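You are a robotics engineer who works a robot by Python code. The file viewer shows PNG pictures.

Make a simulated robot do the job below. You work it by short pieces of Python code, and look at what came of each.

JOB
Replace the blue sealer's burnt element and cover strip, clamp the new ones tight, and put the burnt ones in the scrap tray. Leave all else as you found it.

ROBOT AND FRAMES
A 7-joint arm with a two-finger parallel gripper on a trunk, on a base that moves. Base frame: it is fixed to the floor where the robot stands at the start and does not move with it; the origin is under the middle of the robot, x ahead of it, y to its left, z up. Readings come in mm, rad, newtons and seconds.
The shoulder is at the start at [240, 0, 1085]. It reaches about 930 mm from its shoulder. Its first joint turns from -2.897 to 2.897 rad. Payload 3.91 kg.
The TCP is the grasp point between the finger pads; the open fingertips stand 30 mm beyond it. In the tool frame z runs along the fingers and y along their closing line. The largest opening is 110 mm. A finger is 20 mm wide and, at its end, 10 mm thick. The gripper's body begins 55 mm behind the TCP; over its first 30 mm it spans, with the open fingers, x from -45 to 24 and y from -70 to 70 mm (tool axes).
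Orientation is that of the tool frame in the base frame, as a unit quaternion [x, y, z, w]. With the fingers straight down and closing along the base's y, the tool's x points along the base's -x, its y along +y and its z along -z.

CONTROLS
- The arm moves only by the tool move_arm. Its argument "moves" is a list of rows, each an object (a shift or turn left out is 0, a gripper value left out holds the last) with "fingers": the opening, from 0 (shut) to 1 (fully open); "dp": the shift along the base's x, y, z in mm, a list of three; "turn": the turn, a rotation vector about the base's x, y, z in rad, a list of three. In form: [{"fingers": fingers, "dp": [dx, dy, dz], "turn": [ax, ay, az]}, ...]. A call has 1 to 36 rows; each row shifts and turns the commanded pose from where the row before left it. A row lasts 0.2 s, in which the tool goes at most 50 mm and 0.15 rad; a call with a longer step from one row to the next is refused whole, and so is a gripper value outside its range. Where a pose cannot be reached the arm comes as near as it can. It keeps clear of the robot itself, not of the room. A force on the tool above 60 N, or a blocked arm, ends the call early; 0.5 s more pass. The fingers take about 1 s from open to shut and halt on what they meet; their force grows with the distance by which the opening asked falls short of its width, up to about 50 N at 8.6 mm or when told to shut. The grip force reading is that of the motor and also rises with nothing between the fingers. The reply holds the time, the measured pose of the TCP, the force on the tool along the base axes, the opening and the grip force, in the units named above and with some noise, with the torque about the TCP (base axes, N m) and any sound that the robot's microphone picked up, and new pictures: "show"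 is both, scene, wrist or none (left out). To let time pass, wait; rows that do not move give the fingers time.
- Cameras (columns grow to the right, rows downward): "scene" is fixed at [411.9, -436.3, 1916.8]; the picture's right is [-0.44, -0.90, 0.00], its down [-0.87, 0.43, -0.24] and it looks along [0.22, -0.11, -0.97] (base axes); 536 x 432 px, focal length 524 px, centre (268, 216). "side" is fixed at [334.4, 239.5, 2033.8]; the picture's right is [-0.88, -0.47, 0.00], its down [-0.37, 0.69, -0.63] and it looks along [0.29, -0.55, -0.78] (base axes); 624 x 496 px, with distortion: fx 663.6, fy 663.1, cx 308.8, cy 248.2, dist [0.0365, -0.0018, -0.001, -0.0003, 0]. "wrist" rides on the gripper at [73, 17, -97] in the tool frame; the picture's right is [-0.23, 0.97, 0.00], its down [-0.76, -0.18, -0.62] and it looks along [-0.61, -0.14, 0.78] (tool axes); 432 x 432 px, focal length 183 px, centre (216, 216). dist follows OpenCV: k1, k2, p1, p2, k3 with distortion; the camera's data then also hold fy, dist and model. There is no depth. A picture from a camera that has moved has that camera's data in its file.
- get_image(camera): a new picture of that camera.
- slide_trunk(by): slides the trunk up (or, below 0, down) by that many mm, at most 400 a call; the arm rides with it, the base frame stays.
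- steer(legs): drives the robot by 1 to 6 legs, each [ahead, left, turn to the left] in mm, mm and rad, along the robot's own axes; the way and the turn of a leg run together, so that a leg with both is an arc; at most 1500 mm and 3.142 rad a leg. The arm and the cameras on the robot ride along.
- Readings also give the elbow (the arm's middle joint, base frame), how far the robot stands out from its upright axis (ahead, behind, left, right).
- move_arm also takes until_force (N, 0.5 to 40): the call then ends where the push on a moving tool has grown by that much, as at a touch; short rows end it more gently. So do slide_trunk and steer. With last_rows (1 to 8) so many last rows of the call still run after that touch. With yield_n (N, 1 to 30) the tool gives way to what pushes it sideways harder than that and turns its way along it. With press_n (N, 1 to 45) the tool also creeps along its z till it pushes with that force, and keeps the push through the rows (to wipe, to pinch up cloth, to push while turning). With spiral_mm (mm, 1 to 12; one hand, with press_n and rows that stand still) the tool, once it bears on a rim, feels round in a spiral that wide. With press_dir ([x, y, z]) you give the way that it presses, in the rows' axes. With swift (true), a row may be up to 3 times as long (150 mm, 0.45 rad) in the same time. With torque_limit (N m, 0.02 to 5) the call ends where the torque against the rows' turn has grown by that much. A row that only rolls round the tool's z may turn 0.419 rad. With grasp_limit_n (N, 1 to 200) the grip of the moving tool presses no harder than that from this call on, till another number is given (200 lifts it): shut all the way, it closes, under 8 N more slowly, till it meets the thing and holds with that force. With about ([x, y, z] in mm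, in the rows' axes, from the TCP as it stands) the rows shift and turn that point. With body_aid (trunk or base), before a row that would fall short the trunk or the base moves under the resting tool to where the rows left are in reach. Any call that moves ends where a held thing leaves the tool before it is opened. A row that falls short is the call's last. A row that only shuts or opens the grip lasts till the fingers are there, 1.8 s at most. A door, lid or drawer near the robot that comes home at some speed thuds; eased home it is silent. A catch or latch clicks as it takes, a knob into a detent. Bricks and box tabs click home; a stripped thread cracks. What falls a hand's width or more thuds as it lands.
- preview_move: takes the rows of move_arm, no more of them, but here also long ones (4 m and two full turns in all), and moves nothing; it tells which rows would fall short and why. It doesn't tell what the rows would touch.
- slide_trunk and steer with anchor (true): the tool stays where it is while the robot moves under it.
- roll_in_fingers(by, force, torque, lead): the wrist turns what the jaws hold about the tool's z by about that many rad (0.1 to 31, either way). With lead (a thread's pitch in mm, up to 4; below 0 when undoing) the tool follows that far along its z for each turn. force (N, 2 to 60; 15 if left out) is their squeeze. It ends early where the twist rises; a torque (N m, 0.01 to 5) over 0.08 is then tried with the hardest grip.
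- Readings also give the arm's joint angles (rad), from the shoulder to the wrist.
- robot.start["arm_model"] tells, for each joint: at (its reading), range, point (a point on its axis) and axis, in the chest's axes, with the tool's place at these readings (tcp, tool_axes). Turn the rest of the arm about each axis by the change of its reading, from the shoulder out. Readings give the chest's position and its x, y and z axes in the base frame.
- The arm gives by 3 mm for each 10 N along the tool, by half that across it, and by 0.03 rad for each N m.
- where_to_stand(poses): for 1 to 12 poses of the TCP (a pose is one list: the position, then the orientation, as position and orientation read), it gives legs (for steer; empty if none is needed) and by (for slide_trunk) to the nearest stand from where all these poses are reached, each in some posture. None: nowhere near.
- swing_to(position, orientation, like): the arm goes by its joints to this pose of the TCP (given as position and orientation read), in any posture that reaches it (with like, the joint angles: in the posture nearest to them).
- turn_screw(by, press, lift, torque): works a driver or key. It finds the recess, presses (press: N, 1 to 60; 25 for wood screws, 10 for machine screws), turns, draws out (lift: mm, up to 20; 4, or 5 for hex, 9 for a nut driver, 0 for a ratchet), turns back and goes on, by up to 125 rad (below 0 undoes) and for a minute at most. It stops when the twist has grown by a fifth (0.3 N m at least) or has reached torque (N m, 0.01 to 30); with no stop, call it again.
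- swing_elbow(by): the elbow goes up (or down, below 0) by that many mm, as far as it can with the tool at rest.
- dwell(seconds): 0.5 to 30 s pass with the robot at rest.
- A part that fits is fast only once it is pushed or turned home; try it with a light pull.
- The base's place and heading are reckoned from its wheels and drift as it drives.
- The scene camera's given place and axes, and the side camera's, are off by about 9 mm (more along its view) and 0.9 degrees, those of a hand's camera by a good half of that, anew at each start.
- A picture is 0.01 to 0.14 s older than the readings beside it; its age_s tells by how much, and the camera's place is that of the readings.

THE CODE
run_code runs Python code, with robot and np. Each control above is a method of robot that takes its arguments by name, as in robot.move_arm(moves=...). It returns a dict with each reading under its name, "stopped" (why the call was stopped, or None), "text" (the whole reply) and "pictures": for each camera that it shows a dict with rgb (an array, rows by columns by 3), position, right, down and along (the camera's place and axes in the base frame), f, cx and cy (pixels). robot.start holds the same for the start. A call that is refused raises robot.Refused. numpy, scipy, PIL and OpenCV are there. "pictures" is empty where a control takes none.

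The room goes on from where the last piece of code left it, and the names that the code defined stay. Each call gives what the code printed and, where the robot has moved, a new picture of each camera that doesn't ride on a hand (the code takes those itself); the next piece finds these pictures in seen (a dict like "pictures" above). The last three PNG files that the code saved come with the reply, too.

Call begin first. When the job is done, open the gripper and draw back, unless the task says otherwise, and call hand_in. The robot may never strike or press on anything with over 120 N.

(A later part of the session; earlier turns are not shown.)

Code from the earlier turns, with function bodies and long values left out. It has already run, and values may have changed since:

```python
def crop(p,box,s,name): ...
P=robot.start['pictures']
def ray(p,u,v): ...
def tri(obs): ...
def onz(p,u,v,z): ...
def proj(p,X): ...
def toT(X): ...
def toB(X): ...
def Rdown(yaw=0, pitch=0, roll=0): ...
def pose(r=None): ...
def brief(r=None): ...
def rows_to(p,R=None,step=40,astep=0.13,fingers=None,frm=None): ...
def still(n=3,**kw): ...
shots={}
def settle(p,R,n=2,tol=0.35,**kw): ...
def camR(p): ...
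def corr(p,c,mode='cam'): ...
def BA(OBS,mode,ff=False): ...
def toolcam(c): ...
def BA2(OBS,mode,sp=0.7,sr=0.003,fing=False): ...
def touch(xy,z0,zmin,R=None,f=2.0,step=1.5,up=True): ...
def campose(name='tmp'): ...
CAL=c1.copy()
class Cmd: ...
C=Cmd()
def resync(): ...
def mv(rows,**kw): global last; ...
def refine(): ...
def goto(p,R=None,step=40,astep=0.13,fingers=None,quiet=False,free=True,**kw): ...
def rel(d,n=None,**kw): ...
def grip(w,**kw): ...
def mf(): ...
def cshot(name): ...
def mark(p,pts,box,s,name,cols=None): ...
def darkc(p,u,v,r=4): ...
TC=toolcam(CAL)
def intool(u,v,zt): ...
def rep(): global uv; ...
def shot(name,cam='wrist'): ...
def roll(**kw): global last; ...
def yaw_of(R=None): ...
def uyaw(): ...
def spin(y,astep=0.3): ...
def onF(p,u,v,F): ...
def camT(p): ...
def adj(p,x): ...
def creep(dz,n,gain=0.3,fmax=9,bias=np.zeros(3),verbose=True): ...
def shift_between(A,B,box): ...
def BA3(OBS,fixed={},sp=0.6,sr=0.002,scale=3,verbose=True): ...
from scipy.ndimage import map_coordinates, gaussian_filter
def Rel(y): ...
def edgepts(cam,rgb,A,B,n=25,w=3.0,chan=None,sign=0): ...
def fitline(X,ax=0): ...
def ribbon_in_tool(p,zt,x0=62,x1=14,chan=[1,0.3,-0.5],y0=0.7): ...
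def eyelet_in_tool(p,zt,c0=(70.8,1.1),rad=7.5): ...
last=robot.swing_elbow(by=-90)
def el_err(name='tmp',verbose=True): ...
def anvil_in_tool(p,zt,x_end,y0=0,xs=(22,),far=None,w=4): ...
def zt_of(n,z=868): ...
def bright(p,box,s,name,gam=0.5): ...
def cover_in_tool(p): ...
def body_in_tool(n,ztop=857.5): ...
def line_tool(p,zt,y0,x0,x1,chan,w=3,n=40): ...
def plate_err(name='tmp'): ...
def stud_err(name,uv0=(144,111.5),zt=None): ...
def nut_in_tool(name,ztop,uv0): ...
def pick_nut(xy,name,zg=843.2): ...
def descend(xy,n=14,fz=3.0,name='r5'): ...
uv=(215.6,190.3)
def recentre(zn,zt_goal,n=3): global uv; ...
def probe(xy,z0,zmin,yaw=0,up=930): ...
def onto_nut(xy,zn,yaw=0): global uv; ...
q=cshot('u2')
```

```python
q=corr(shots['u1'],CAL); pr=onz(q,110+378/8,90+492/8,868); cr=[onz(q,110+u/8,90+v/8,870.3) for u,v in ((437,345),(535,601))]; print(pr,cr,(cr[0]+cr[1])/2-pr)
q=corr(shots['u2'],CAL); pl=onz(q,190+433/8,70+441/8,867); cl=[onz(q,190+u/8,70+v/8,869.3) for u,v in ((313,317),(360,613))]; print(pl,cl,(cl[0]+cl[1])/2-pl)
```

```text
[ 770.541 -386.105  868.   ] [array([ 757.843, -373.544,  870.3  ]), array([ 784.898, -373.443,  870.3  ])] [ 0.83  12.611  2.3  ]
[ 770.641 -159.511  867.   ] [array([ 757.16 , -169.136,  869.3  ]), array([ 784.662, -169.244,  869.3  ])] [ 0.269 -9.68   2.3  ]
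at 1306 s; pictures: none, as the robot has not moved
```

```python
grip(38); goto([771,-260,935],Rdown(0.8),quiet=True); goto([771,-298,925],Rdown(np.pi/2),quiet=True); goto([771,-298,906],Rdown(np.pi/2),step=5,quiet=True)
goto([771,-298,895],Rdown(np.pi/2),step=2,until_force=2.5)
def gap(name):
    q=cshot(name); p=shots[name]; z=zt_of(name,0); e=eyelet_in_tool(p,z-868,c0=(87.5,0.8))
    E=[x for a,b in ((-11,-5),(6,12)) for x in edgepts(TC,p['rgb'],[e[0]-12,a,z-870.3],[e[0]-12,b,z-870.3],n=6,chan=[1,0.3,-1],w=6)]
    xe=np.median([onz(TC,u,v,z-870.3)[0] for u,v in E]); print('eyelet',e,'cover end',round(xe,2),'gap',round(e[0]-xe,2)); return e[0]-xe
g0=gap('v0')
grip(0,grasp_limit_n=15); brief(); print(mf()); g0=gap('v1')
for i in range(6):
    rel([0,-0.6,0]); f=mf(); print(f); g=gap('v2')
    if g<g0-1.0 or np.linalg.norm(f)>8: break
mark(corr(shots['v2'],CAL),[],(100,0,330,260),3.5,'a.png')
```

```text
t 1318.3 T [ 769.299 -298.354  895.1  ] rot [0.005, -0.004, 1.57] F [ 0.073 -0.186  0.4  ] M [0.002 0.022 0.03 ] grip 38.1 0.1 stop None {}
   cmd [ 770.932 -298.042  895.034] [0.0, -0.0, 1.571]
eyelet [87.337  0.408  7.232] cover end 74.85 gap 12.49
t 1320.2 T [ 769.375 -298.001  895.2  ] rot [-0.001, 0.007, 1.57] F [ 0.632  0.034 -0.2  ] M [0.009 0.004 0.   ] grip 26.8 13.5 stop None {}
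[-0.151 -0.135 -0.12 ]
eyelet [87.284  0.507  7.196] cover end 74.9 gap 12.39
[-0.159  0.185  0.14 ]
eyelet [87.277  0.508  7.199] cover end 74.91 gap 12.37
[0.044 2.694 0.13 ]
eyelet [87.22   0.488  7.194] cover end 74.82 gap 12.4
[-1.972  5.35  -2.44 ]
eyelet [87.001  0.689  7.233] cover end 74.73 gap 12.27
[-1.806  4.792  0.35 ]
eyelet [86.807  0.754  7.239] cover end 74.69 gap 12.12
[-1.705  4.563  0.04 ]
eyelet [86.664  0.826  7.215] cover end 74.67 gap 12.0
[-1.833  7.34   0.53 ]
eyelet [86.167  0.933  7.215] cover end 74.59 gap 11.57
at 1329 s; pictures: scene, side, a.png
```

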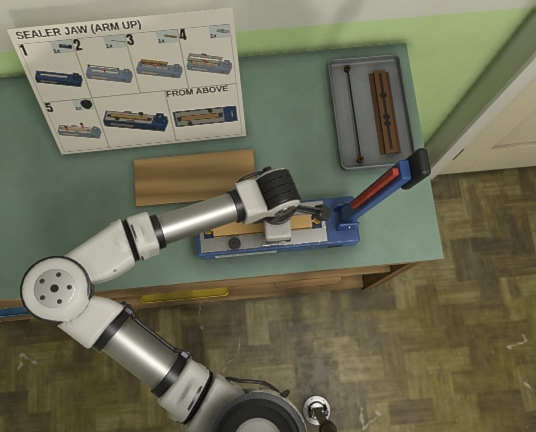

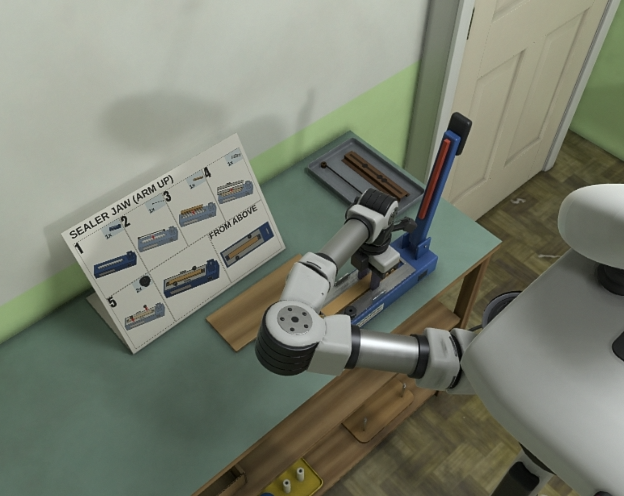

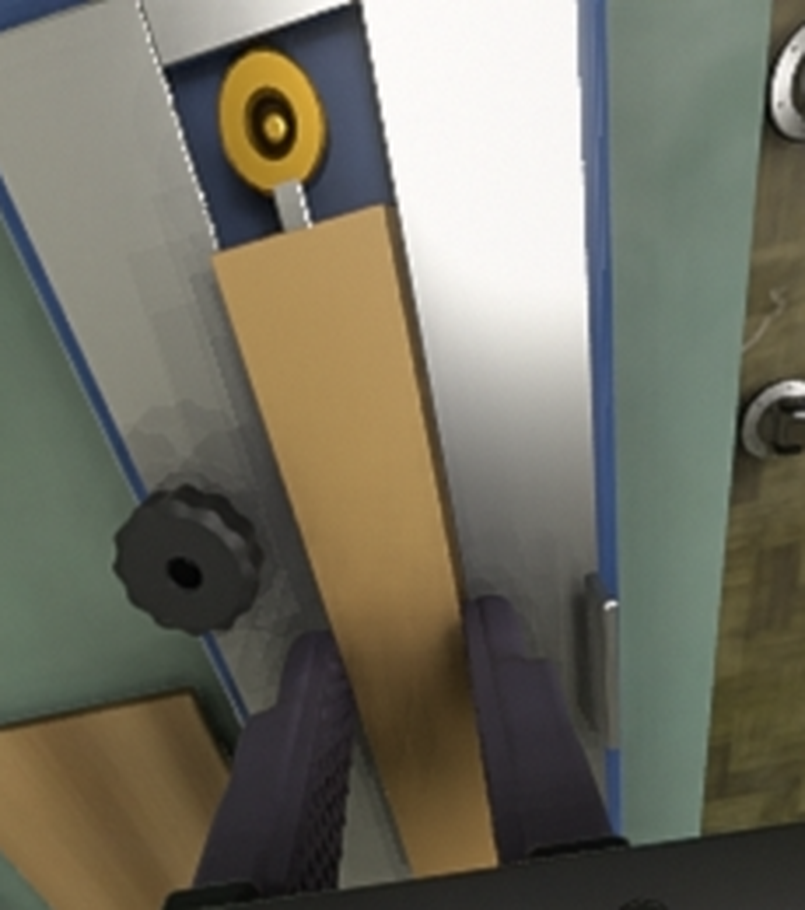

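```python
rel([-0.3,1.2,0]); print(mf()); gap('v3'); grip(38,grasp_limit_n=200); gap('v4')
goto([771,-299,935],Rdown(np.pi/2),step=8,quiet=True); grip(44)
onto_nut([804,-332.7],882.7,yaw=np.pi/2+0.5)
r=roll(by=14,force=15,torque=0.08,lead=0.8); brief(); rep()
q=cshot('w0'); mark(q,[],(140,110,300,240),5,'a.png')
```

```text
[-2.112  5.294  0.35 ]
eyelet [85.836  1.045  7.172] cover end 74.56 gap 11.27
eyelet [86.031  1.08   7.186] cover end 74.82 gap 11.21
nut in tool [-0.467  0.789 23.689] [ 803.885 -332.773  906.389]
nut in tool [-0.462  0.873 22.703] [ 803.883 -332.909  905.403]
nut in tool [-1.095 -0.706 24.224] [ 803.455 -333.634  906.924]
time: 1392.8
position: [625.6, -604.9, 904.0]
orientation: [-0.67, 0.742, -0.006, -0.002]
contact_force: [0.0, 0.0, 0.2]
mean force: [0.06, -0.02, 0.02]
ft_torque: [0.01, 0.03, 0.0]
grip_width: 38.3
grasp_force: 0.1
joint angles: [-0.822, 1.874, 1.672, 2.142, 1.37, 1.316, 0.028]
elbow: [614.0, -251.0, 1188.1]
trunk travel left (down, up): [-600.0, 82.0]
robot x, y, heading: [64.8, -288.1, -0.364]
stands out: [696.0, 340.0, 340.0, 340.0]
chest position: [195.9, -335.1, 1086.3]
chest axes: [[0.9348, -0.3552, 0.0], [0.3552, 0.9348, 0.0], [0.0, 0.0, 1.0]]
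fingers rolled: 9.146
strokes: 6
stopped: the twist at the wrist rose to the torque asked for
t 1392.8 T [ 804.017 -332.92   904.   ] rot [-0.015, 0.002, 1.845] F [0.  0.  0.2] M [-0.002  0.032  0.   ] grip 38.3 0.1 stop the twist at the wrist rose to the torque asked for {}
cmd [ 804.084 -333.055  904.542] read [ 804.017 -332.92   904.   ] cam [ 804.151 -333.19   905.085] nut in tool [-0.446  0.732] [-0.822, 1.874, 1.672, 2.142, 1.37, 1.316, 0.028] [ 305.264 -239.755 1086.3  ]
at 1393 s; pictures: scene, side, a.png
```

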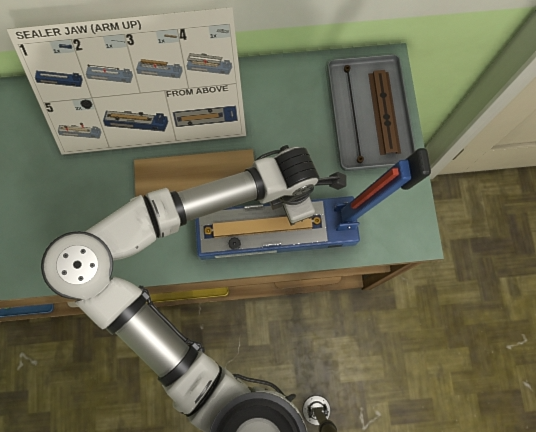

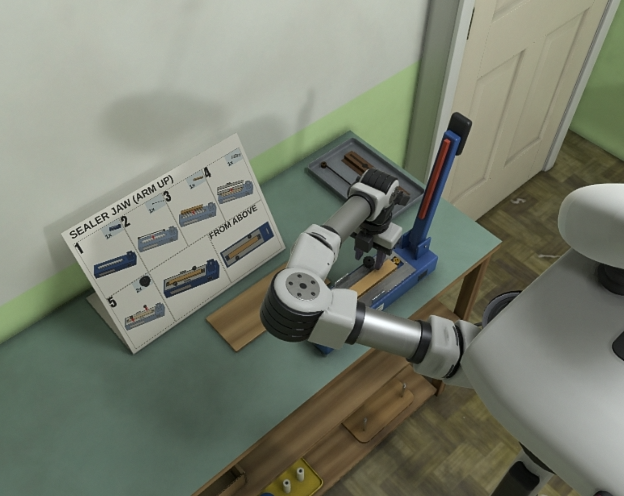

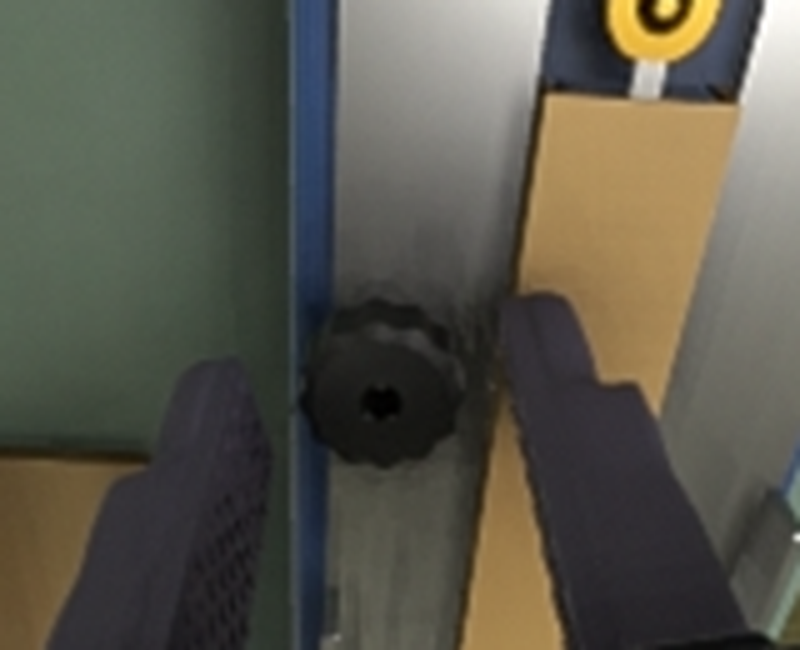

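```python
def leave():
    grip(44); goto([C.p[0],C.p[1],940],Rdown(yaw_of()),step=10,quiet=True)
def roll2(**kw):
    global last
    last=robot.roll_in_fingers(**kw); resync()
    print({k:v for k,v in last.items() if k in ('fingers rolled','strokes','stopped','time') or 'sound' in k or 'hear' in k}, [l for l in last['text'].split('\n') if 'sound' in l or 'heard' in l or 'crack' in l]); return last
YW=2.6
leave(); goto([770,-260,940],Rdown(yaw_of()),quiet=True); spin(YW,0.25)
onto_nut([736.4,-212.7],880.6,yaw=YW); roll2(by=7,force=20,torque=0.15,lead=0.8); brief()
leave(); goto([770,-260,940],Rdown(yaw_of()),quiet=True); spin(YW,0.25)
onto_nut([804,-332.9],881.3,yaw=YW); roll2(by=4,force=30,torque=0.3,lead=0.8); brief()
```

```text
nut in tool [-1.398  1.552 22.272] [ 736.673 -212.451  902.872]
nut in tool [ 0.177  0.917 22.749] [ 735.251 -212.775  903.349]
nut in tool [ 0.188 -0.11  22.008] [ 735.728 -213.1    902.608]
{'stopped': 'the twist at the wrist rose to the torque asked for', 'time': 1424.0, 'fingers rolled': 0.908, 'strokes': 2} []
t 1424.0 T [ 735.68  -213.469  901.7  ] rot [-0.004, -0.006, 2.605] F [-0.296  0.206 -0.2  ] M [ 0.013 -0.006  0.01 ] grip 39.6 0.4 stop the twist at the wrist rose to the torque asked for {}
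nut in tool [-0.847  0.491 23.206] [ 804.805 -332.34   904.506]
nut in tool [-0.855  0.489 23.207] [ 804.804 -332.339  904.507]
nut in tool [ 1.116 -1.264 20.719] [ 802.705 -334.016  902.019]
{'stopped': 'the twist at the wrist rose to the torque asked for', 'time': 1463.6, 'fingers rolled': 3.351, 'strokes': 4} []
t 1463.6 T [ 804.294 -333.348  902.4  ] rot [0.007, 0.001, 2.258] F [-0.465 -0.184  0.2  ] M [-0.007  0.019  0.01 ] grip 36.5 0.0 stop the twist at the wrist rose to the torque asked for {}
at 1464 s; pictures: scene, side
```

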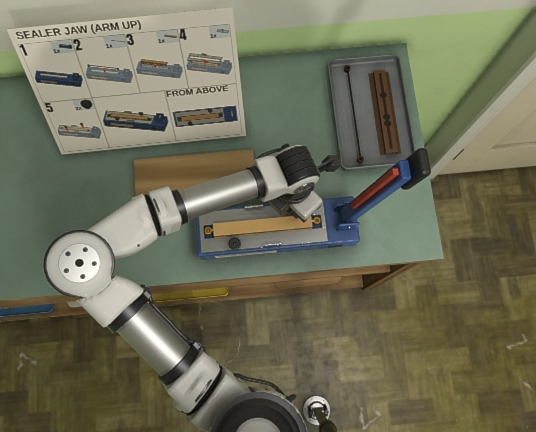

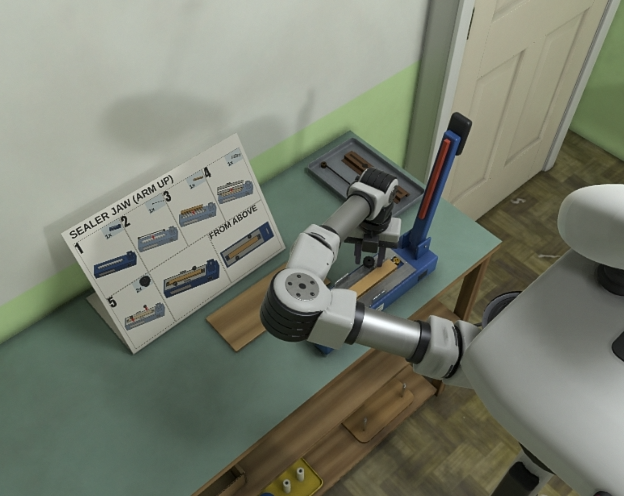

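```python
leave(); goto([770,-260,940],Rdown(yaw_of()),quiet=True); spin(YW+0.5,0.25)
onto_nut([736.2,-212.9],880.4,yaw=YW+0.5)
def tighten(T,step=0.06,nmax=30):
    grip(0,grasp_limit_n=200); still(3); f=mf(); print('grip',last['grip_width'],last['grasp_force'],f)
    for k in range(3):
        if np.abs(f).max()<1.5: break
        rel(np.clip(f*[0.2,0.2,0.3],-1,1)); f=mf(); print('  ease',f)
    y0=uyaw(); out=[]
    for i in range(nmax):
        mv([{'turn':[0,0,-step]}]+[{'dp':[0,0,0]}]*3); m=last['ft_torque'][2]
        out.append((round(y0-uyaw(),3),m,last['grip_width']))
        if m>T or last['stopped']: break
    print(out); print(toT(last['mean force']),last['stopped'],[l for l in last['text'].split('\n') if 'sound' in l or 'heard' in l])
    mv([{'turn':[0,0,0.015]}]); grip(42)
tighten(0.33)
```

```text
nut in tool [-2.35   0.812 22.467] [ 737.143 -212.585  902.867]
nut in tool [-0.058 -0.004 21.994] [ 734.723 -212.944  902.394]
grip 24.7 50.2 [-0.163  1.312  0.09 ]
[(np.float64(0.06), 0.1, 24.7), (np.float64(0.12), 0.1, 24.7), (np.float64(0.18), 0.14, 24.7), (np.float64(0.24), 0.08, 24.7), (np.float64(0.3), 0.1, 24.7), (np.float64(0.36), 0.13, 24.7), (np.float64(0.42), 0.12, 24.7), (np.float64(0.48), 0.11, 24.7), (np.float64(0.54), 0.13, 24.7), (np.float64(0.6), 0.1, 24.7), (np.float64(0.66), 0.12, 24.7), (np.float64(0.72), 0.16, 24.7), (np.float64(0.78), 0.15, 24.7), (np.float64(0.84), 0.14, 24.7), (np.float64(0.9), 0.18, 24.7), (np.float64(0.96), 0.16, 24.7), (np.float64(1.02), 0.12, 24.7), (np.float64(1.08), 0.14, 24.7), (np.float64(1.14), 0.17, 24.7), (np.float64(1.2), 0.22, 24.7), (np.float64(1.26), 0.15, 24.7), (np.float64(1.32), 0.2, 24.7), (np.float64(1.38), 0.18, 24.7), (np.float64(1.44), 0.21, 24.7), (np.float64(1.5), 0.18, 24.7), (np.float64(1.56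), 0.11, 24.9), (np.float64(1.62), 0.08, 24.3), (np.float64(1.68), 0.05, 24.1), (np.float64(1.74), 0.0, 23.6), (np.float64(1.8), -0.07, 23.2)]
[ 4.64   0.284 -0.29 ] None []
at 1510 s; pictures: scene, side
```

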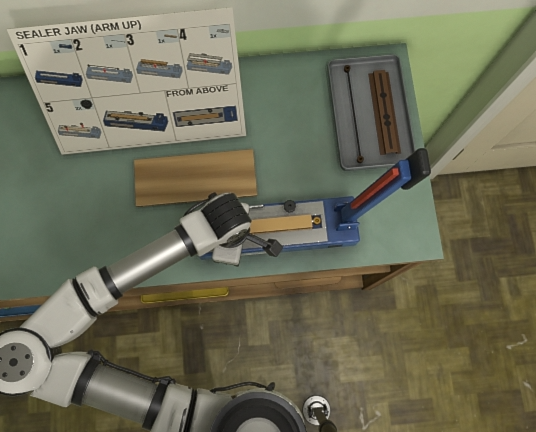

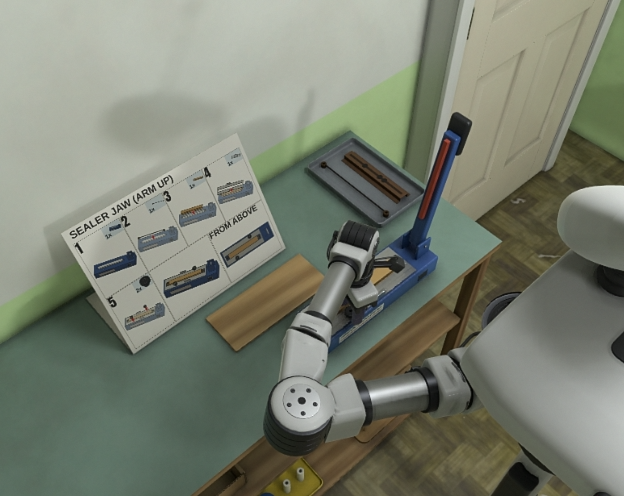

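```python
print(last['text'])
STD=set(last.keys())
_mv=mv
def mv(rows,**kw):
    r=_mv(rows,**kw)
    ex=[l for l in r['text'].split('\n') if not any(l.startswith(k) for k in STD) and not l.startswith(('stopped','mean force','joints allow'))]
    if ex: print('!!',ex)
    return r
rep(); q=cshot('x0'); bright(q,(170,150,265,225),10,'a.png',0.6)
b=shot('sd','side'); crop(b,(315,270,395,340),11,'b.png')
```

```text
time: 1509.5
position: [606.5, -468.3, 902.9]
orientation: [-0.447, 0.895, -0.001, 0.002]
contact_force: [-1.0, -0.3, 0.1]
mean force: [-0.05, -0.13, -0.28]
ft_torque: [0.04, 0.01, 0.01]
grip_width: 42.2
grasp_force: 0.1
joint angles: [-1.265, 1.724, 1.55, 2.389, 1.456, 1.471, 0.73]
elbow: [539.9, -114.6, 1137.6]
joints allow a turn about the tool's z of: [2.269, -3.665]
trunk travel left (down, up): [-598.0, 85.0]
robot x, y, heading: [64.8, -288.1, -0.364]
stands out: [630.0, 340.0, 397.0, 340.0]
chest position: [197.0, -334.9, 1083.2]
chest axes: [[0.9348, -0.3552, 0.0], [0.3552, 0.9348, 0.0], [0.0, 0.0, 1.0]]
cmd [ 734.081 -213.526  902.895] read [ 736.092 -212.876  902.9  ] cam [ 737.27  -213.285  902.359] nut in tool [-1.76   0.569] [-1.265, 1.724, 1.55, 2.389, 1.456, 1.471, 0.73] [ 306.214 -239.165 1083.2  ]
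at 1510 s; pictures: a.png, b.png
```

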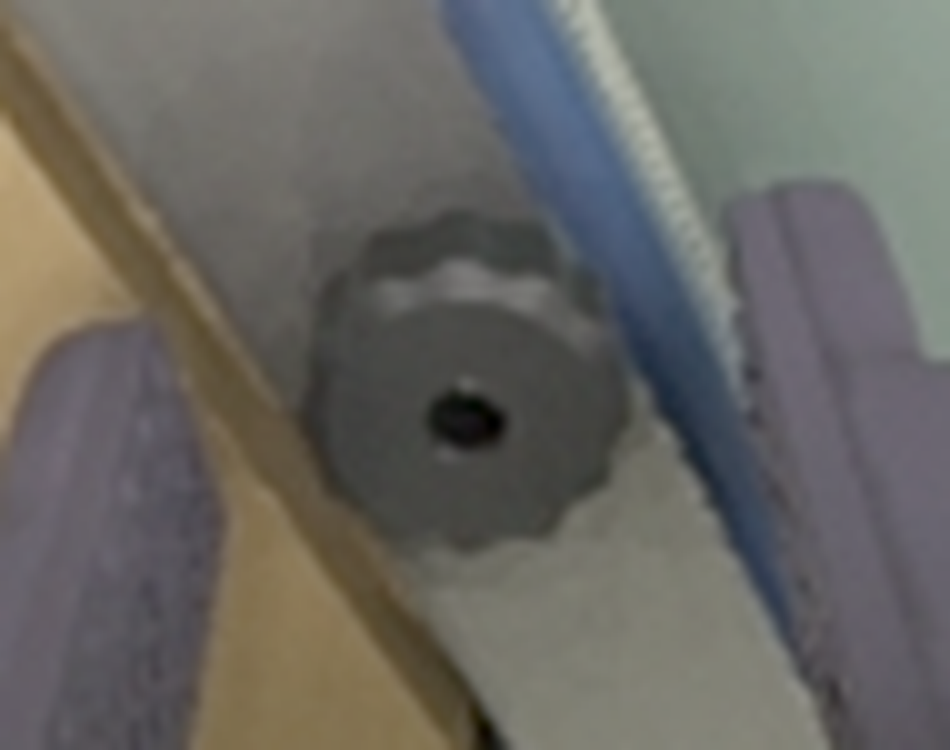

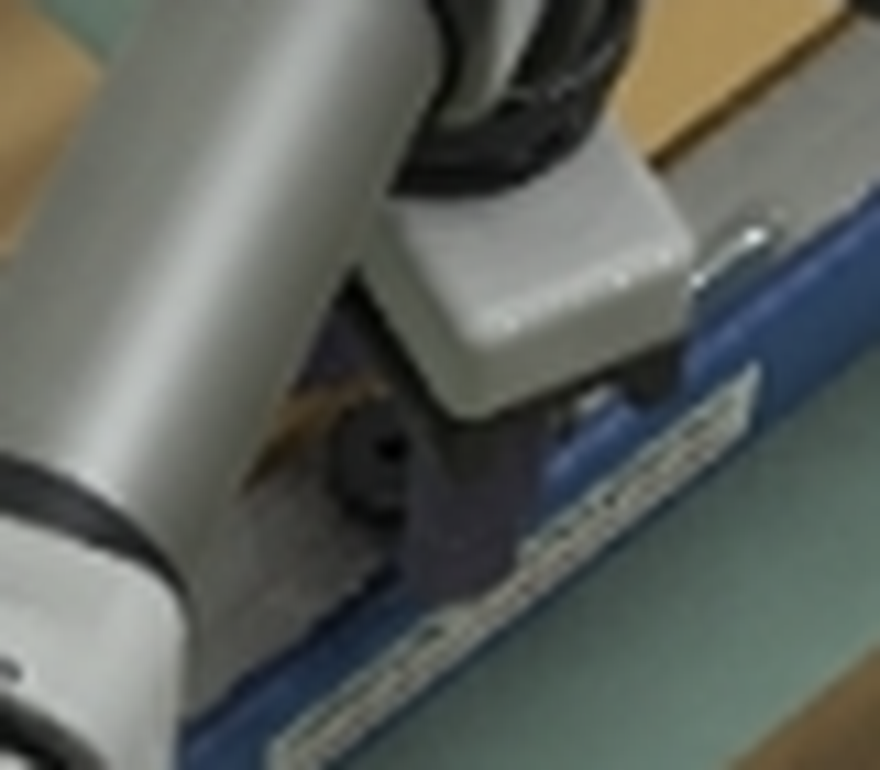

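```python
def lobes(p,zt,uvc):
    # phase of the 12 lobes in the tool frame, from the outline on the far side of the camera
    g=gaussian_filter(p['rgb'].astype(float).mean(2),0.5); c=intool(*uvc,zt)
    A=np.linspace(np.pi-0.9,np.pi+0.9,70); rr=[]
    for a in A:
        s=np.arange(10.5,16.5,0.1); uv_=np.array([proj(TC,[c[0]+k*np.cos(a),c[1]+k*np.sin(a),zt+1.5]) for k in s])
        pr=map_coordinates(g,[uv_[:,1]-0.5,uv_[:,0]-0.5],order=3,prefilter=False); d=np.gradient(pr); i=np.argmax(d); rr.append(s[i])
    rr=np.array(rr); M=np.c_[np.ones_like(A),np.cos(A),np.sin(A),np.cos(12*A),np.sin(12*A)]; x=np.linalg.lstsq(M,rr,rcond=None)[0]
    return np.arctan2(x[4],x[3])/12,np.hypot(x[3],x[4])
def tighten(T,step=0.05,nmax=20,zn=880.4):
    global uv
    grip(0,grasp_limit_n=200); still(3); f=mf(); print('grip',last['grip_width'],last['grasp_force'],f)
    for k in range(4):
        if np.abs(f).max()<1.2: break
        rel(np.clip(f*[0.2,0.2,0.3],-1,1)); f=mf(); print('  ease',f)
    y0=uyaw(); tiles=[]
    for i in range(nmax):
        lat=np.where(np.abs(f)>1.2,np.clip(f*0.15,-0.6,0.6),0)
        mv([{'turn':[0,0,-step],'dp':toB(lat).tolist()}]+[{'dp':[0,0,0]}]*3); m=last['ft_torque'][2]; f=toT(last['mean force'])
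        p=shot('tmp'); uv=darkc(p,*uv); ph,am=lobes(p,zt_of('tmp',zn),uv)
        print(f'{y0-uyaw():.3f} M {m:.2f} w {last["grip_width"]} lobe {ph:.3f} ({am:.2f}) F {f} J7 {last["joint angles"][6]}')
        if m>T or last['stopped']: break
    mv([{'turn':[0,0,0.015]}]); grip(42)
spin(2.4,0.2); recentre(880.4,21.8)
tighten(0.45,nmax=14)
```

```text
nut in tool [ 0.446 -0.157 21.685] [ 734.44  -212.817  902.085]
grip 24.7 49.9 [ 2.361  1.481 -0.08 ]
  ease [ 0.149  0.059 -0.21 ]
0.050 M 0.17 w 24.7 lobe 0.238 (0.38) F [-0.167 -0.066 -0.01 ] J7 -0.305
0.100 M 0.14 w 24.3 lobe 0.208 (0.45) F [ 0.218 -0.333  0.   ] J7 -0.257
0.150 M 0.15 w 24.2 lobe 0.148 (0.49) F [ 1.428  2.155 -0.15 ] J7 -0.209
0.200 M 0.13 w 24.2 lobe 0.115 (0.49) F [ 0.7    0.868 -0.02 ] J7 -0.159
0.250 M 0.05 w 24.0 lobe 0.058 (0.45) F [1.283 2.087 2.59 ] J7 -0.11
0.300 M -0.03 w 23.6 lobe -0.008 (0.41) F [ 0.703 -0.066 -0.05 ] J7 -0.052
0.350 M -0.08 w 23.1 lobe -0.046 (0.36) F [2.604 0.92  0.27 ] J7 -0.007
0.400 M 0.13 w 22.5 lobe -0.097 (0.39) F [1.503 2.701 0.16 ] J7 0.035
0.450 M 0.16 w 22.5 lobe -0.223 (0.24) F [-2.545  0.973  0.1  ] J7 0.089
0.500 M 0.15 w 22.5 lobe 0.051 (0.28) F [-0.271 -0.075  0.19 ] J7 0.138
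0.550 M 0.19 w 22.5 lobe -0.013 (0.69) F [-0.249 -0.131 -0.05 ] J7 0.187
0.600 M 0.21 w 22.5 lobe -0.076 (0.71) F [ 2.776 -0.904 -0.04 ] J7 0.236
0.650 M 0.24 w 22.5 lobe -0.120 (0.44) F [ 0.788 -0.334  2.91 ] J7 0.288
0.700 M 0.17 w 22.5 lobe -0.121 (0.38) F [0.324 2.257 0.12 ] J7 0.335
at 1531 s; pictures: scene, side
```

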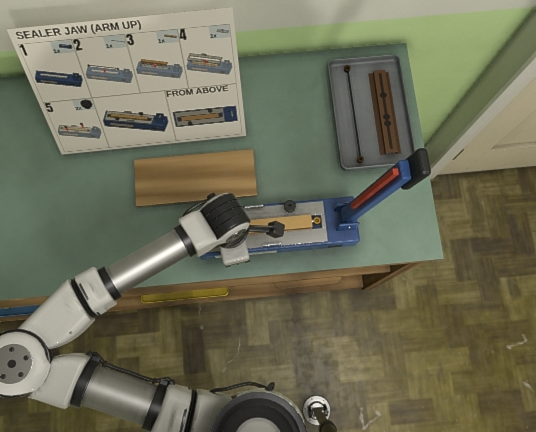

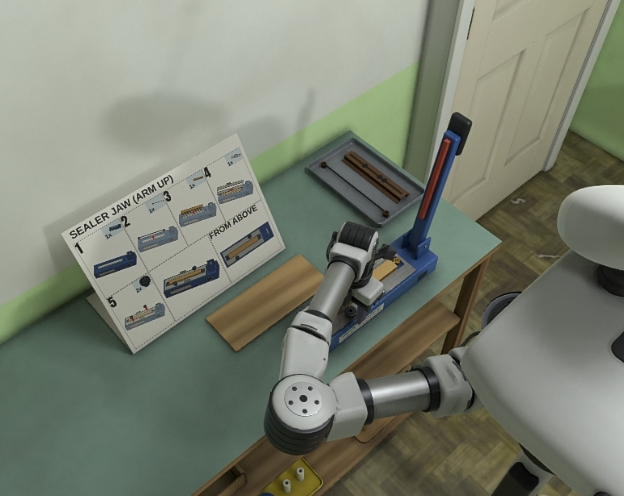

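```python
def phase(zn,n=2):
    global uv
    out=[]
    for i in range(n):
        q=cshot('tmp'); p=shots['tmp']; uv=darkc(p,*uv); ph,am=lobes(p,zt_of('tmp',zn),uv); y=(yaw_of(q['R2'])+yaw_of(q['R']))/2
        out.append(((ph-y)%(np.pi/6),am))
    return np.round(out,3).tolist()
spin(np.pi,0.2); recentre(880.4,21.5); print('phase',phase(880.4))
for T in (0.5,0.5):
    roll2(by=0.45,force=60,torque=T,lead=0.8); brief(); spin(np.pi,0.2); recentre(880.4,21.5); print('phase',phase(880.4))
```

```text
nut in tool [-0.512  1.038 22.463] [ 734.861 -212.921  902.863]
nut in tool [ 0.615  0.429 21.1  ] [ 734.305 -213.078  901.5  ]
nut in tool [-0.237  0.269 20.788] [ 735.566 -212.389  901.188]
phase [[0.254, 0.322], [0.253, 0.314]]
{'stopped': None, 'time': 1543.4, 'fingers rolled': 0.454, 'strokes': 1} []
t 1543.4 T [ 734.366 -212.59   900.5  ] rot [0.003, 0.001, 2.69] F [ 0.13  -0.056  0.5  ] M [-0.004  0.009  0.01 ] grip 37.8 0.1 stop None {}
nut in tool [-0.356 -0.048 21.027] [ 734.756 -213.169  901.427]
phase [[0.187, 0.368], [0.19, 0.369]]
{'stopped': 'the twist at the wrist rose to the torque asked for', 'time': 1558.8, 'fingers rolled': 0.262, 'strokes': 2} []
t 1558.8 T [ 735.35  -212.632  901.8  ] rot [0.001, -0.003, 2.666] F [ 0.649 -0.281  0.5  ] M [-0.007  0.019  0.01 ] grip 39.0 0.0 stop the twist at the wrist rose to the torque asked for {}
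nut in tool [-1.001  0.582 22.441] [ 735.885 -212.894  902.841]
nut in tool [ 0.103 -0.254 22.327] [ 734.001 -214.741  902.727]
phase [[0.381, 0.361], [0.379, 0.358]]
at 1562 s; pictures: scene, side
```

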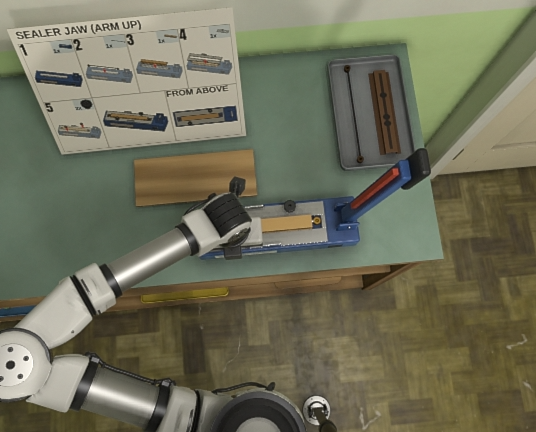

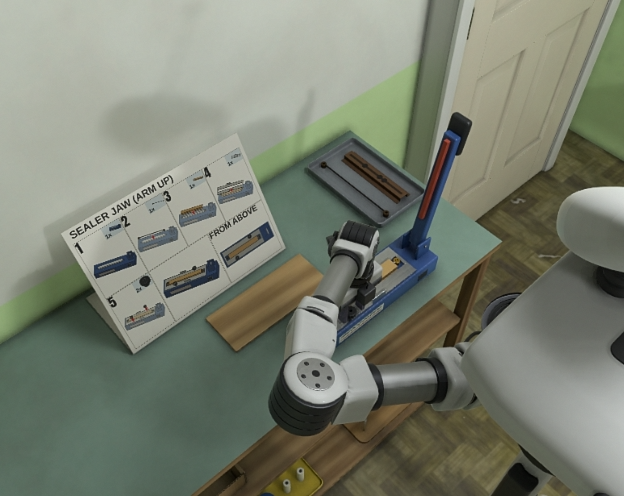

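```python
leave(); goto([770,-260,940],Rdown(np.pi),quiet=True)
onto_nut([804,-333.2],880.6,yaw=np.pi); recentre(880.6,21.7); print('phase',phase(880.6))
for i in range(5):
    r=roll2(by=0.45,force=60,torque=0.5,lead=0.8); brief(); spin(np.pi,0.2); recentre(880.6,21.7); print('phase',phase(880.6))
    if r['stopped']: break
```

```text
nut in tool [-0.802  1.007 21.468] [ 803.836 -332.086  902.068]
nut in tool [ 0.71  -0.837 21.099] [ 803.211 -333.415  901.699]
nut in tool [-0.956  0.014 23.014] [ 803.777 -331.762  903.614]
nut in tool [-0.014  0.092 22.006] [ 802.379 -333.483  902.606]
phase [[0.469, 0.309], [0.474, 0.299]]
{'stopped': None, 'time': 1583.0, 'fingers rolled': 0.454, 'strokes': 1} []
t 1583.0 T [ 802.475 -333.099  901.8  ] rot [0.004, -0.005, 2.692] F [-1.581 -0.624  0.3  ] M [-0.004  0.009 -0.01 ] grip 36.9 0.1 stop None {}
nut in tool [-0.522  0.176 22.787] [ 803.002 -332.89   903.387]
phase [[0.514, 0.227], [0.507, 0.264]]
{'stopped': None, 'time': 1591.3, 'fingers rolled': 0.454, 'strokes': 1} []
t 1591.3 T [ 802.387 -332.059  903.7  ] rot [-0.005, -0.001, 2.694] F [-0.313  0.521  0.   ] M [-0.043  0.026  0.   ] grip 38.6 0.2 stop None {}
nut in tool [-0.1    0.164 22.105] [ 803.331 -333.089  902.705]
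phase [[0.483, 0.296], [0.488, 0.302]]
{'stopped': 'the twist at the wrist rose to the torque asked for', 'time': 1605.6, 'fingers rolled': 0.244, 'strokes': 2} []
t 1605.6 T [ 803.388 -332.416  902.6  ] rot [0.006, 0.001, 2.877] F [-0.374 -0.685 -0.4  ] M [ 0.017 -0.015  0.02 ] grip 35.9 0.1 stop the twist at the wrist rose to the torque asked for {}
nut in tool [-0.272  0.416 20.68 ] [ 803.209 -333.405  901.28 ]
phase [[0.484, 0.253], [0.011, 0.219]]
at 1608 s; pictures: scene, side
```

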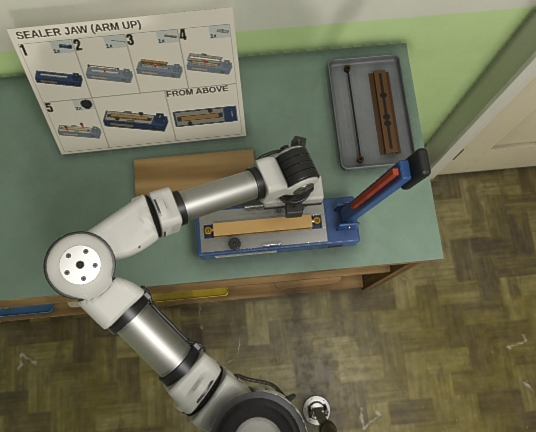

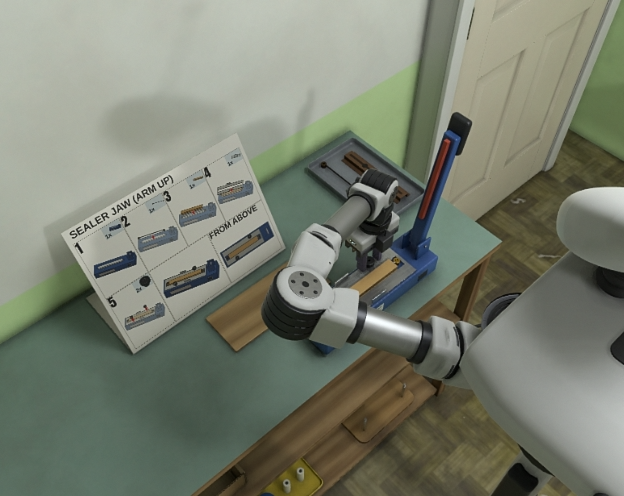

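```python
leave(); goto([770,-260,940],Rdown(np.pi),quiet=True)
onto_nut([735.3,-213],880.0,yaw=np.pi); recentre(880.0,21.7); print('phase',phase(880.0))
for i in range(4):
    r=roll2(by=0.4,force=60,torque=0.55,lead=0.8); brief(); spin(np.pi,0.2); recentre(880.0,21.7); print('phase',phase(880.0))
    if r['stopped']: break
leave(); goto([770,-250,945],Rdown(np.pi),quiet=True); spin(0,0.25); grip(0,grasp_limit_n=15)
zA=probe([736,-212.9],916,906); zB=probe([804,-333],917,906)
z1=probe([802,-378],898,886); z2=probe([738,-365],898,886); z3=probe([802,-175],898,886); z4=probe([739,-165],898,886)
```

```text
nut in tool [-0.477  0.273 22.439] [ 735.421 -213.567  902.439]
nut in tool [-0.222  0.32  20.788] [ 734.999 -213.325  900.788]
phase [[0.373, 0.338], [0.373, 0.342]]
{'stopped': None, 'time': 1624.8, 'fingers rolled': 0.401, 'strokes': 1} []
t 1624.8 T [ 735.68  -213.469  901.1  ] rot [0.006, -0.002, 2.744] F [-0.113 -0.259  0.   ] M [0.019 0.007 0.05 ] grip 38.6 0.1 stop None {}
nut in tool [-0.789  0.666 21.17 ] [ 735.348 -212.623  901.17 ]
nut in tool [ 0.464 -0.213 21.003] [ 733.592 -213.384  901.003]
phase [[0.424, 0.354], [0.425, 0.35]]
{'stopped': None, 'time': 1633.5, 'fingers rolled': 0.401, 'strokes': 1} []
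t 1633.5 T [ 733.805 -213.349  900.   ] rot [-0.007, -0.007, 2.74] F [-0.037  0.093 -0.2  ] M [-0.009 -0.004  0.02 ] grip 38.8 0.0 stop None {}
nut in tool [ 1.239  0.483 20.593] [ 734.273 -212.43   900.593]
nut in tool [-0.07   0.246 20.929] [ 734.431 -213.582  900.929]
phase [[0.43, 0.369], [0.432, 0.374]]
{'stopped': 'the twist at the wrist rose to the torque asked for', 'time': 1649.3, 'fingers rolled': 0.0, 'strokes': 2} []
t 1649.3 T [ 734.175 -213.741  901.4  ] rot [0.003, -0.002, 2.966] F [ 0.11  -0.279 -0.1  ] M [0.   0.   0.06] grip 37.8 0.0 stop the twist at the wrist rose to the torque asked for {}
nut in tool [ 0.108  0.427 19.776] [ 734.51  -213.614  899.776]
phase [[0.123, 0.337], [0.123, 0.338]]
[736, -212.9] surface z [881.6   881.862 881.6   881.909] F [ 0.112 -0.203  2.71 ] True
[804, -333] surface z [880.9   880.558 880.9   881.049] F [-1.424  0.448  2.75 ] True
[802, -378] surface z [860.6   861.459 860.7   861.525] F [0.073 0.223 2.85 ] True
[738, -365] surface z [860.7   861.768 860.7   861.795] F [-0.003 -0.345 -0.36 ] True
[802, -175] surface z [860.1   861.664 860.1   861.739] F [0.104 0.525 2.41 ] True
[739, -165] surface z [860.3   861.44  860.3   861.411] F [0.001 0.269 3.2  ] True
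at 1716 s; pictures: scene, side
```

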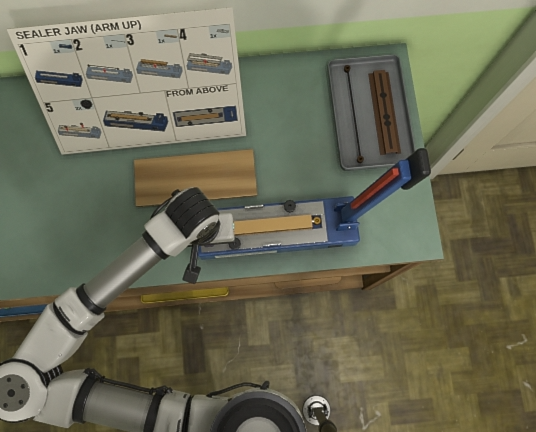

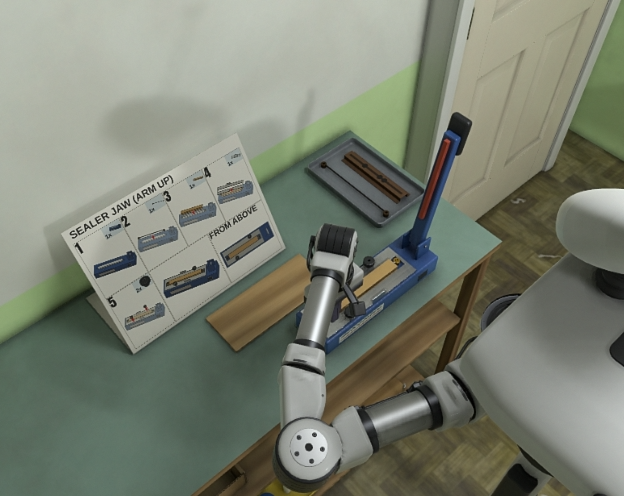

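```python
for i in range(2):
    zA=probe([736+i,-212.9],915+i,906); zB=probe([804-i,-333],916+i,906)
# light pull on the plate by its tabs
goto([770,-260,940],Rdown(0.8),quiet=True); grip(98); goto([770.2,-273,930],Rdown(np.pi/2),quiet=True); goto([770.2,-273,895.5],Rdown(np.pi/2),step=3,until_force=3)
grip(0,grasp_limit_n=30); print(last['grip_width'],mf()); a=shot('y0'); print(zt_of('y0',0))
for i in range(6):
    rel([0,0,0.8]); f=mf(); b=shot('y1'); print(f,round(zt_of('y1',0),1),'sealer shift in picture px',shift_between(a['rgb'],b['rgb'],(110,80,170,140)),last['grip_width'])
    if f[2]<-8: break
rel([0,0,-0.8*(i+1)]); print(mf()); grip(100); mark(corr(b,CAL),[],(0,0,432,290),3,'a.png')
```

```text
[736, -212.9] surface z [879.5   881.057 881.2   880.273] F [-1.662  0.397  2.68 ] True
[804, -333] surface z [879.6   881.325 879.6   881.985] F [-1.849  0.517  2.47 ] True
[737, -212.9] surface z [880.5   880.8   880.6   880.814] F [ 0.02  -0.132  0.09 ] True
[803, -333] surface z [880.7   882.324 880.7   882.381] F [-0.128  0.025  2.74 ] True
t 1757.7 T [ 771.178 -272.885  894.6  ] rot [0.002, 0.0, 1.568] F [1.17  0.032 0.5  ] M [ 0.026  0.043 -0.01 ] grip 97.8 0.2 stop None {}
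   cmd [ 770.244 -273.084  895.445] [0.0, 0.0, 1.57]
85.9 [-3.626  0.579  0.34 ]
895.1914119031201
[-5.484  0.845  0.05 ] 895.2 sealer shift in picture px [-0.08 -0.07] 85.9
[-5.61   0.892 -2.83 ] 895.2 sealer shift in picture px [-0.08 -0.06] 85.9
[-5.989  0.818 -2.51 ] 895.2 sealer shift in picture px [-0.04 -0.07] 85.9
[-5.742  0.765 -4.97 ] 895.2 sealer shift in picture px [-0.01 -0.06] 85.9
[-2.727 -0.173 -7.84 ] 895.2 sealer shift in picture px [-0.13 -0.11] 85.9
[-2.681 -0.263 -9.97 ] 895.2 sealer shift in picture px [-0.01 -0.08] 85.9
[-3.563  0.529  0.4  ]
at 1770 s; pictures: scene, side, a.png
```

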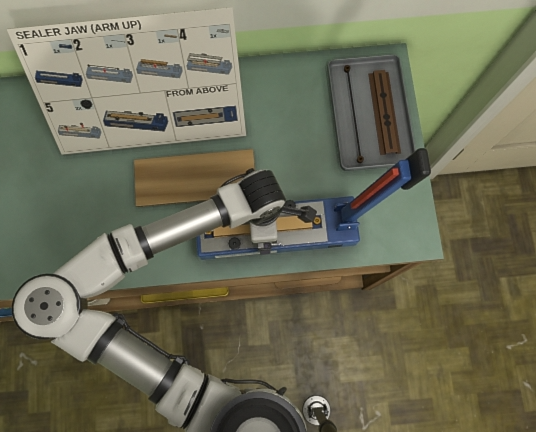

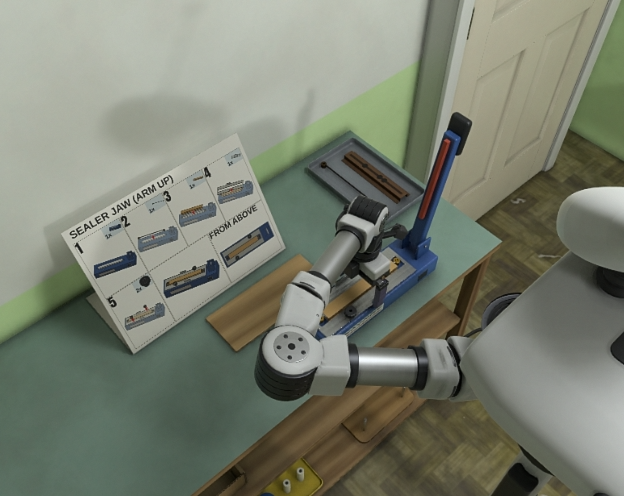

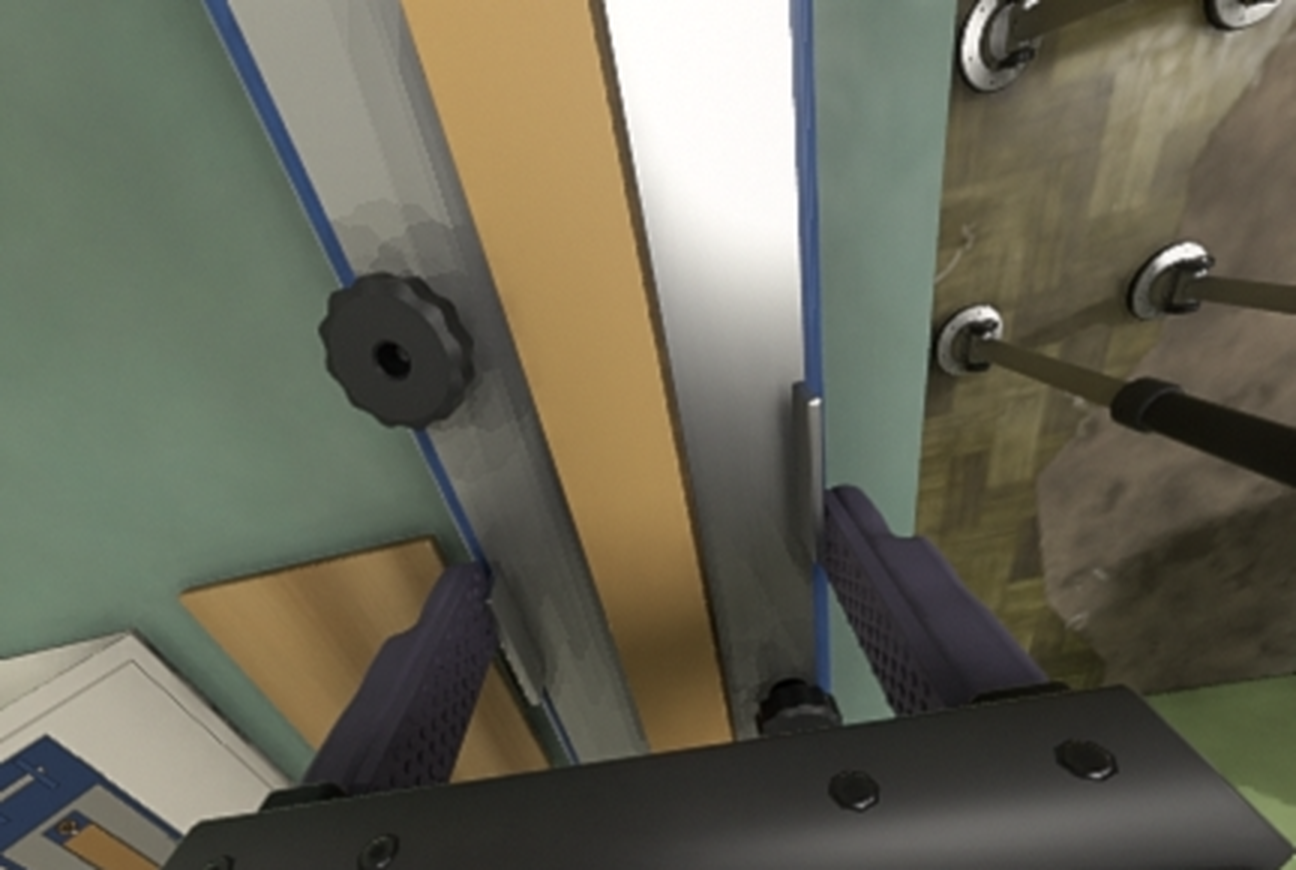

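```python
goto([770.2,-273,945],Rdown(np.pi/2),step=8,quiet=True); grip(110,grasp_limit_n=200)
goto([780,-265,950],Rdown(0.8),quiet=True); goto([790,-262,950],Rdown(0),quiet=True); q=cshot('z0'); mark(q,[],(0,0,432,290),3,'a.png')
goto([790,-200,1080],Rdown(0),quiet=True)
last=robot.steer(legs=[[-200,0,0]]); resync(); brief()
a=shot('sc','scene'); b=shot('sd','side')
crop(a,(0,0,460,290),2.8,'b.png'); crop(b,(190,120,480,380),3.6,'c.png')
for nm,box in dict(cardR=(150,12,234,60),cardL=(10,26,90,150),board=(130,140,180,210),tray=(322,50,346,174),sealerR=(326,190,376,254),sealerArm=(380,140,440,200)).items(): print(nm,shift_between(P['scene']['rgb'],a['rgb'],box))
```

```text
t 1781.9 T [ 591.878 -200.788 1081.   ] rot [-0.0, 0.002, -0.0] F [0.095 0.575 0.7  ] M [ 0.004  0.045 -0.01 ] grip 109.5 0.1 stop None {}
cardR [-0.49 -1.88]
cardL [0.08 0.23]
board [ 7.39 14.61]
tray [-0.05  0.37]
sealerR [ 0.01 -0.16]
sealerArm [-0.06 -0.02]
at 1782 s; pictures: scene, side, a.png, b.png, c.png
```

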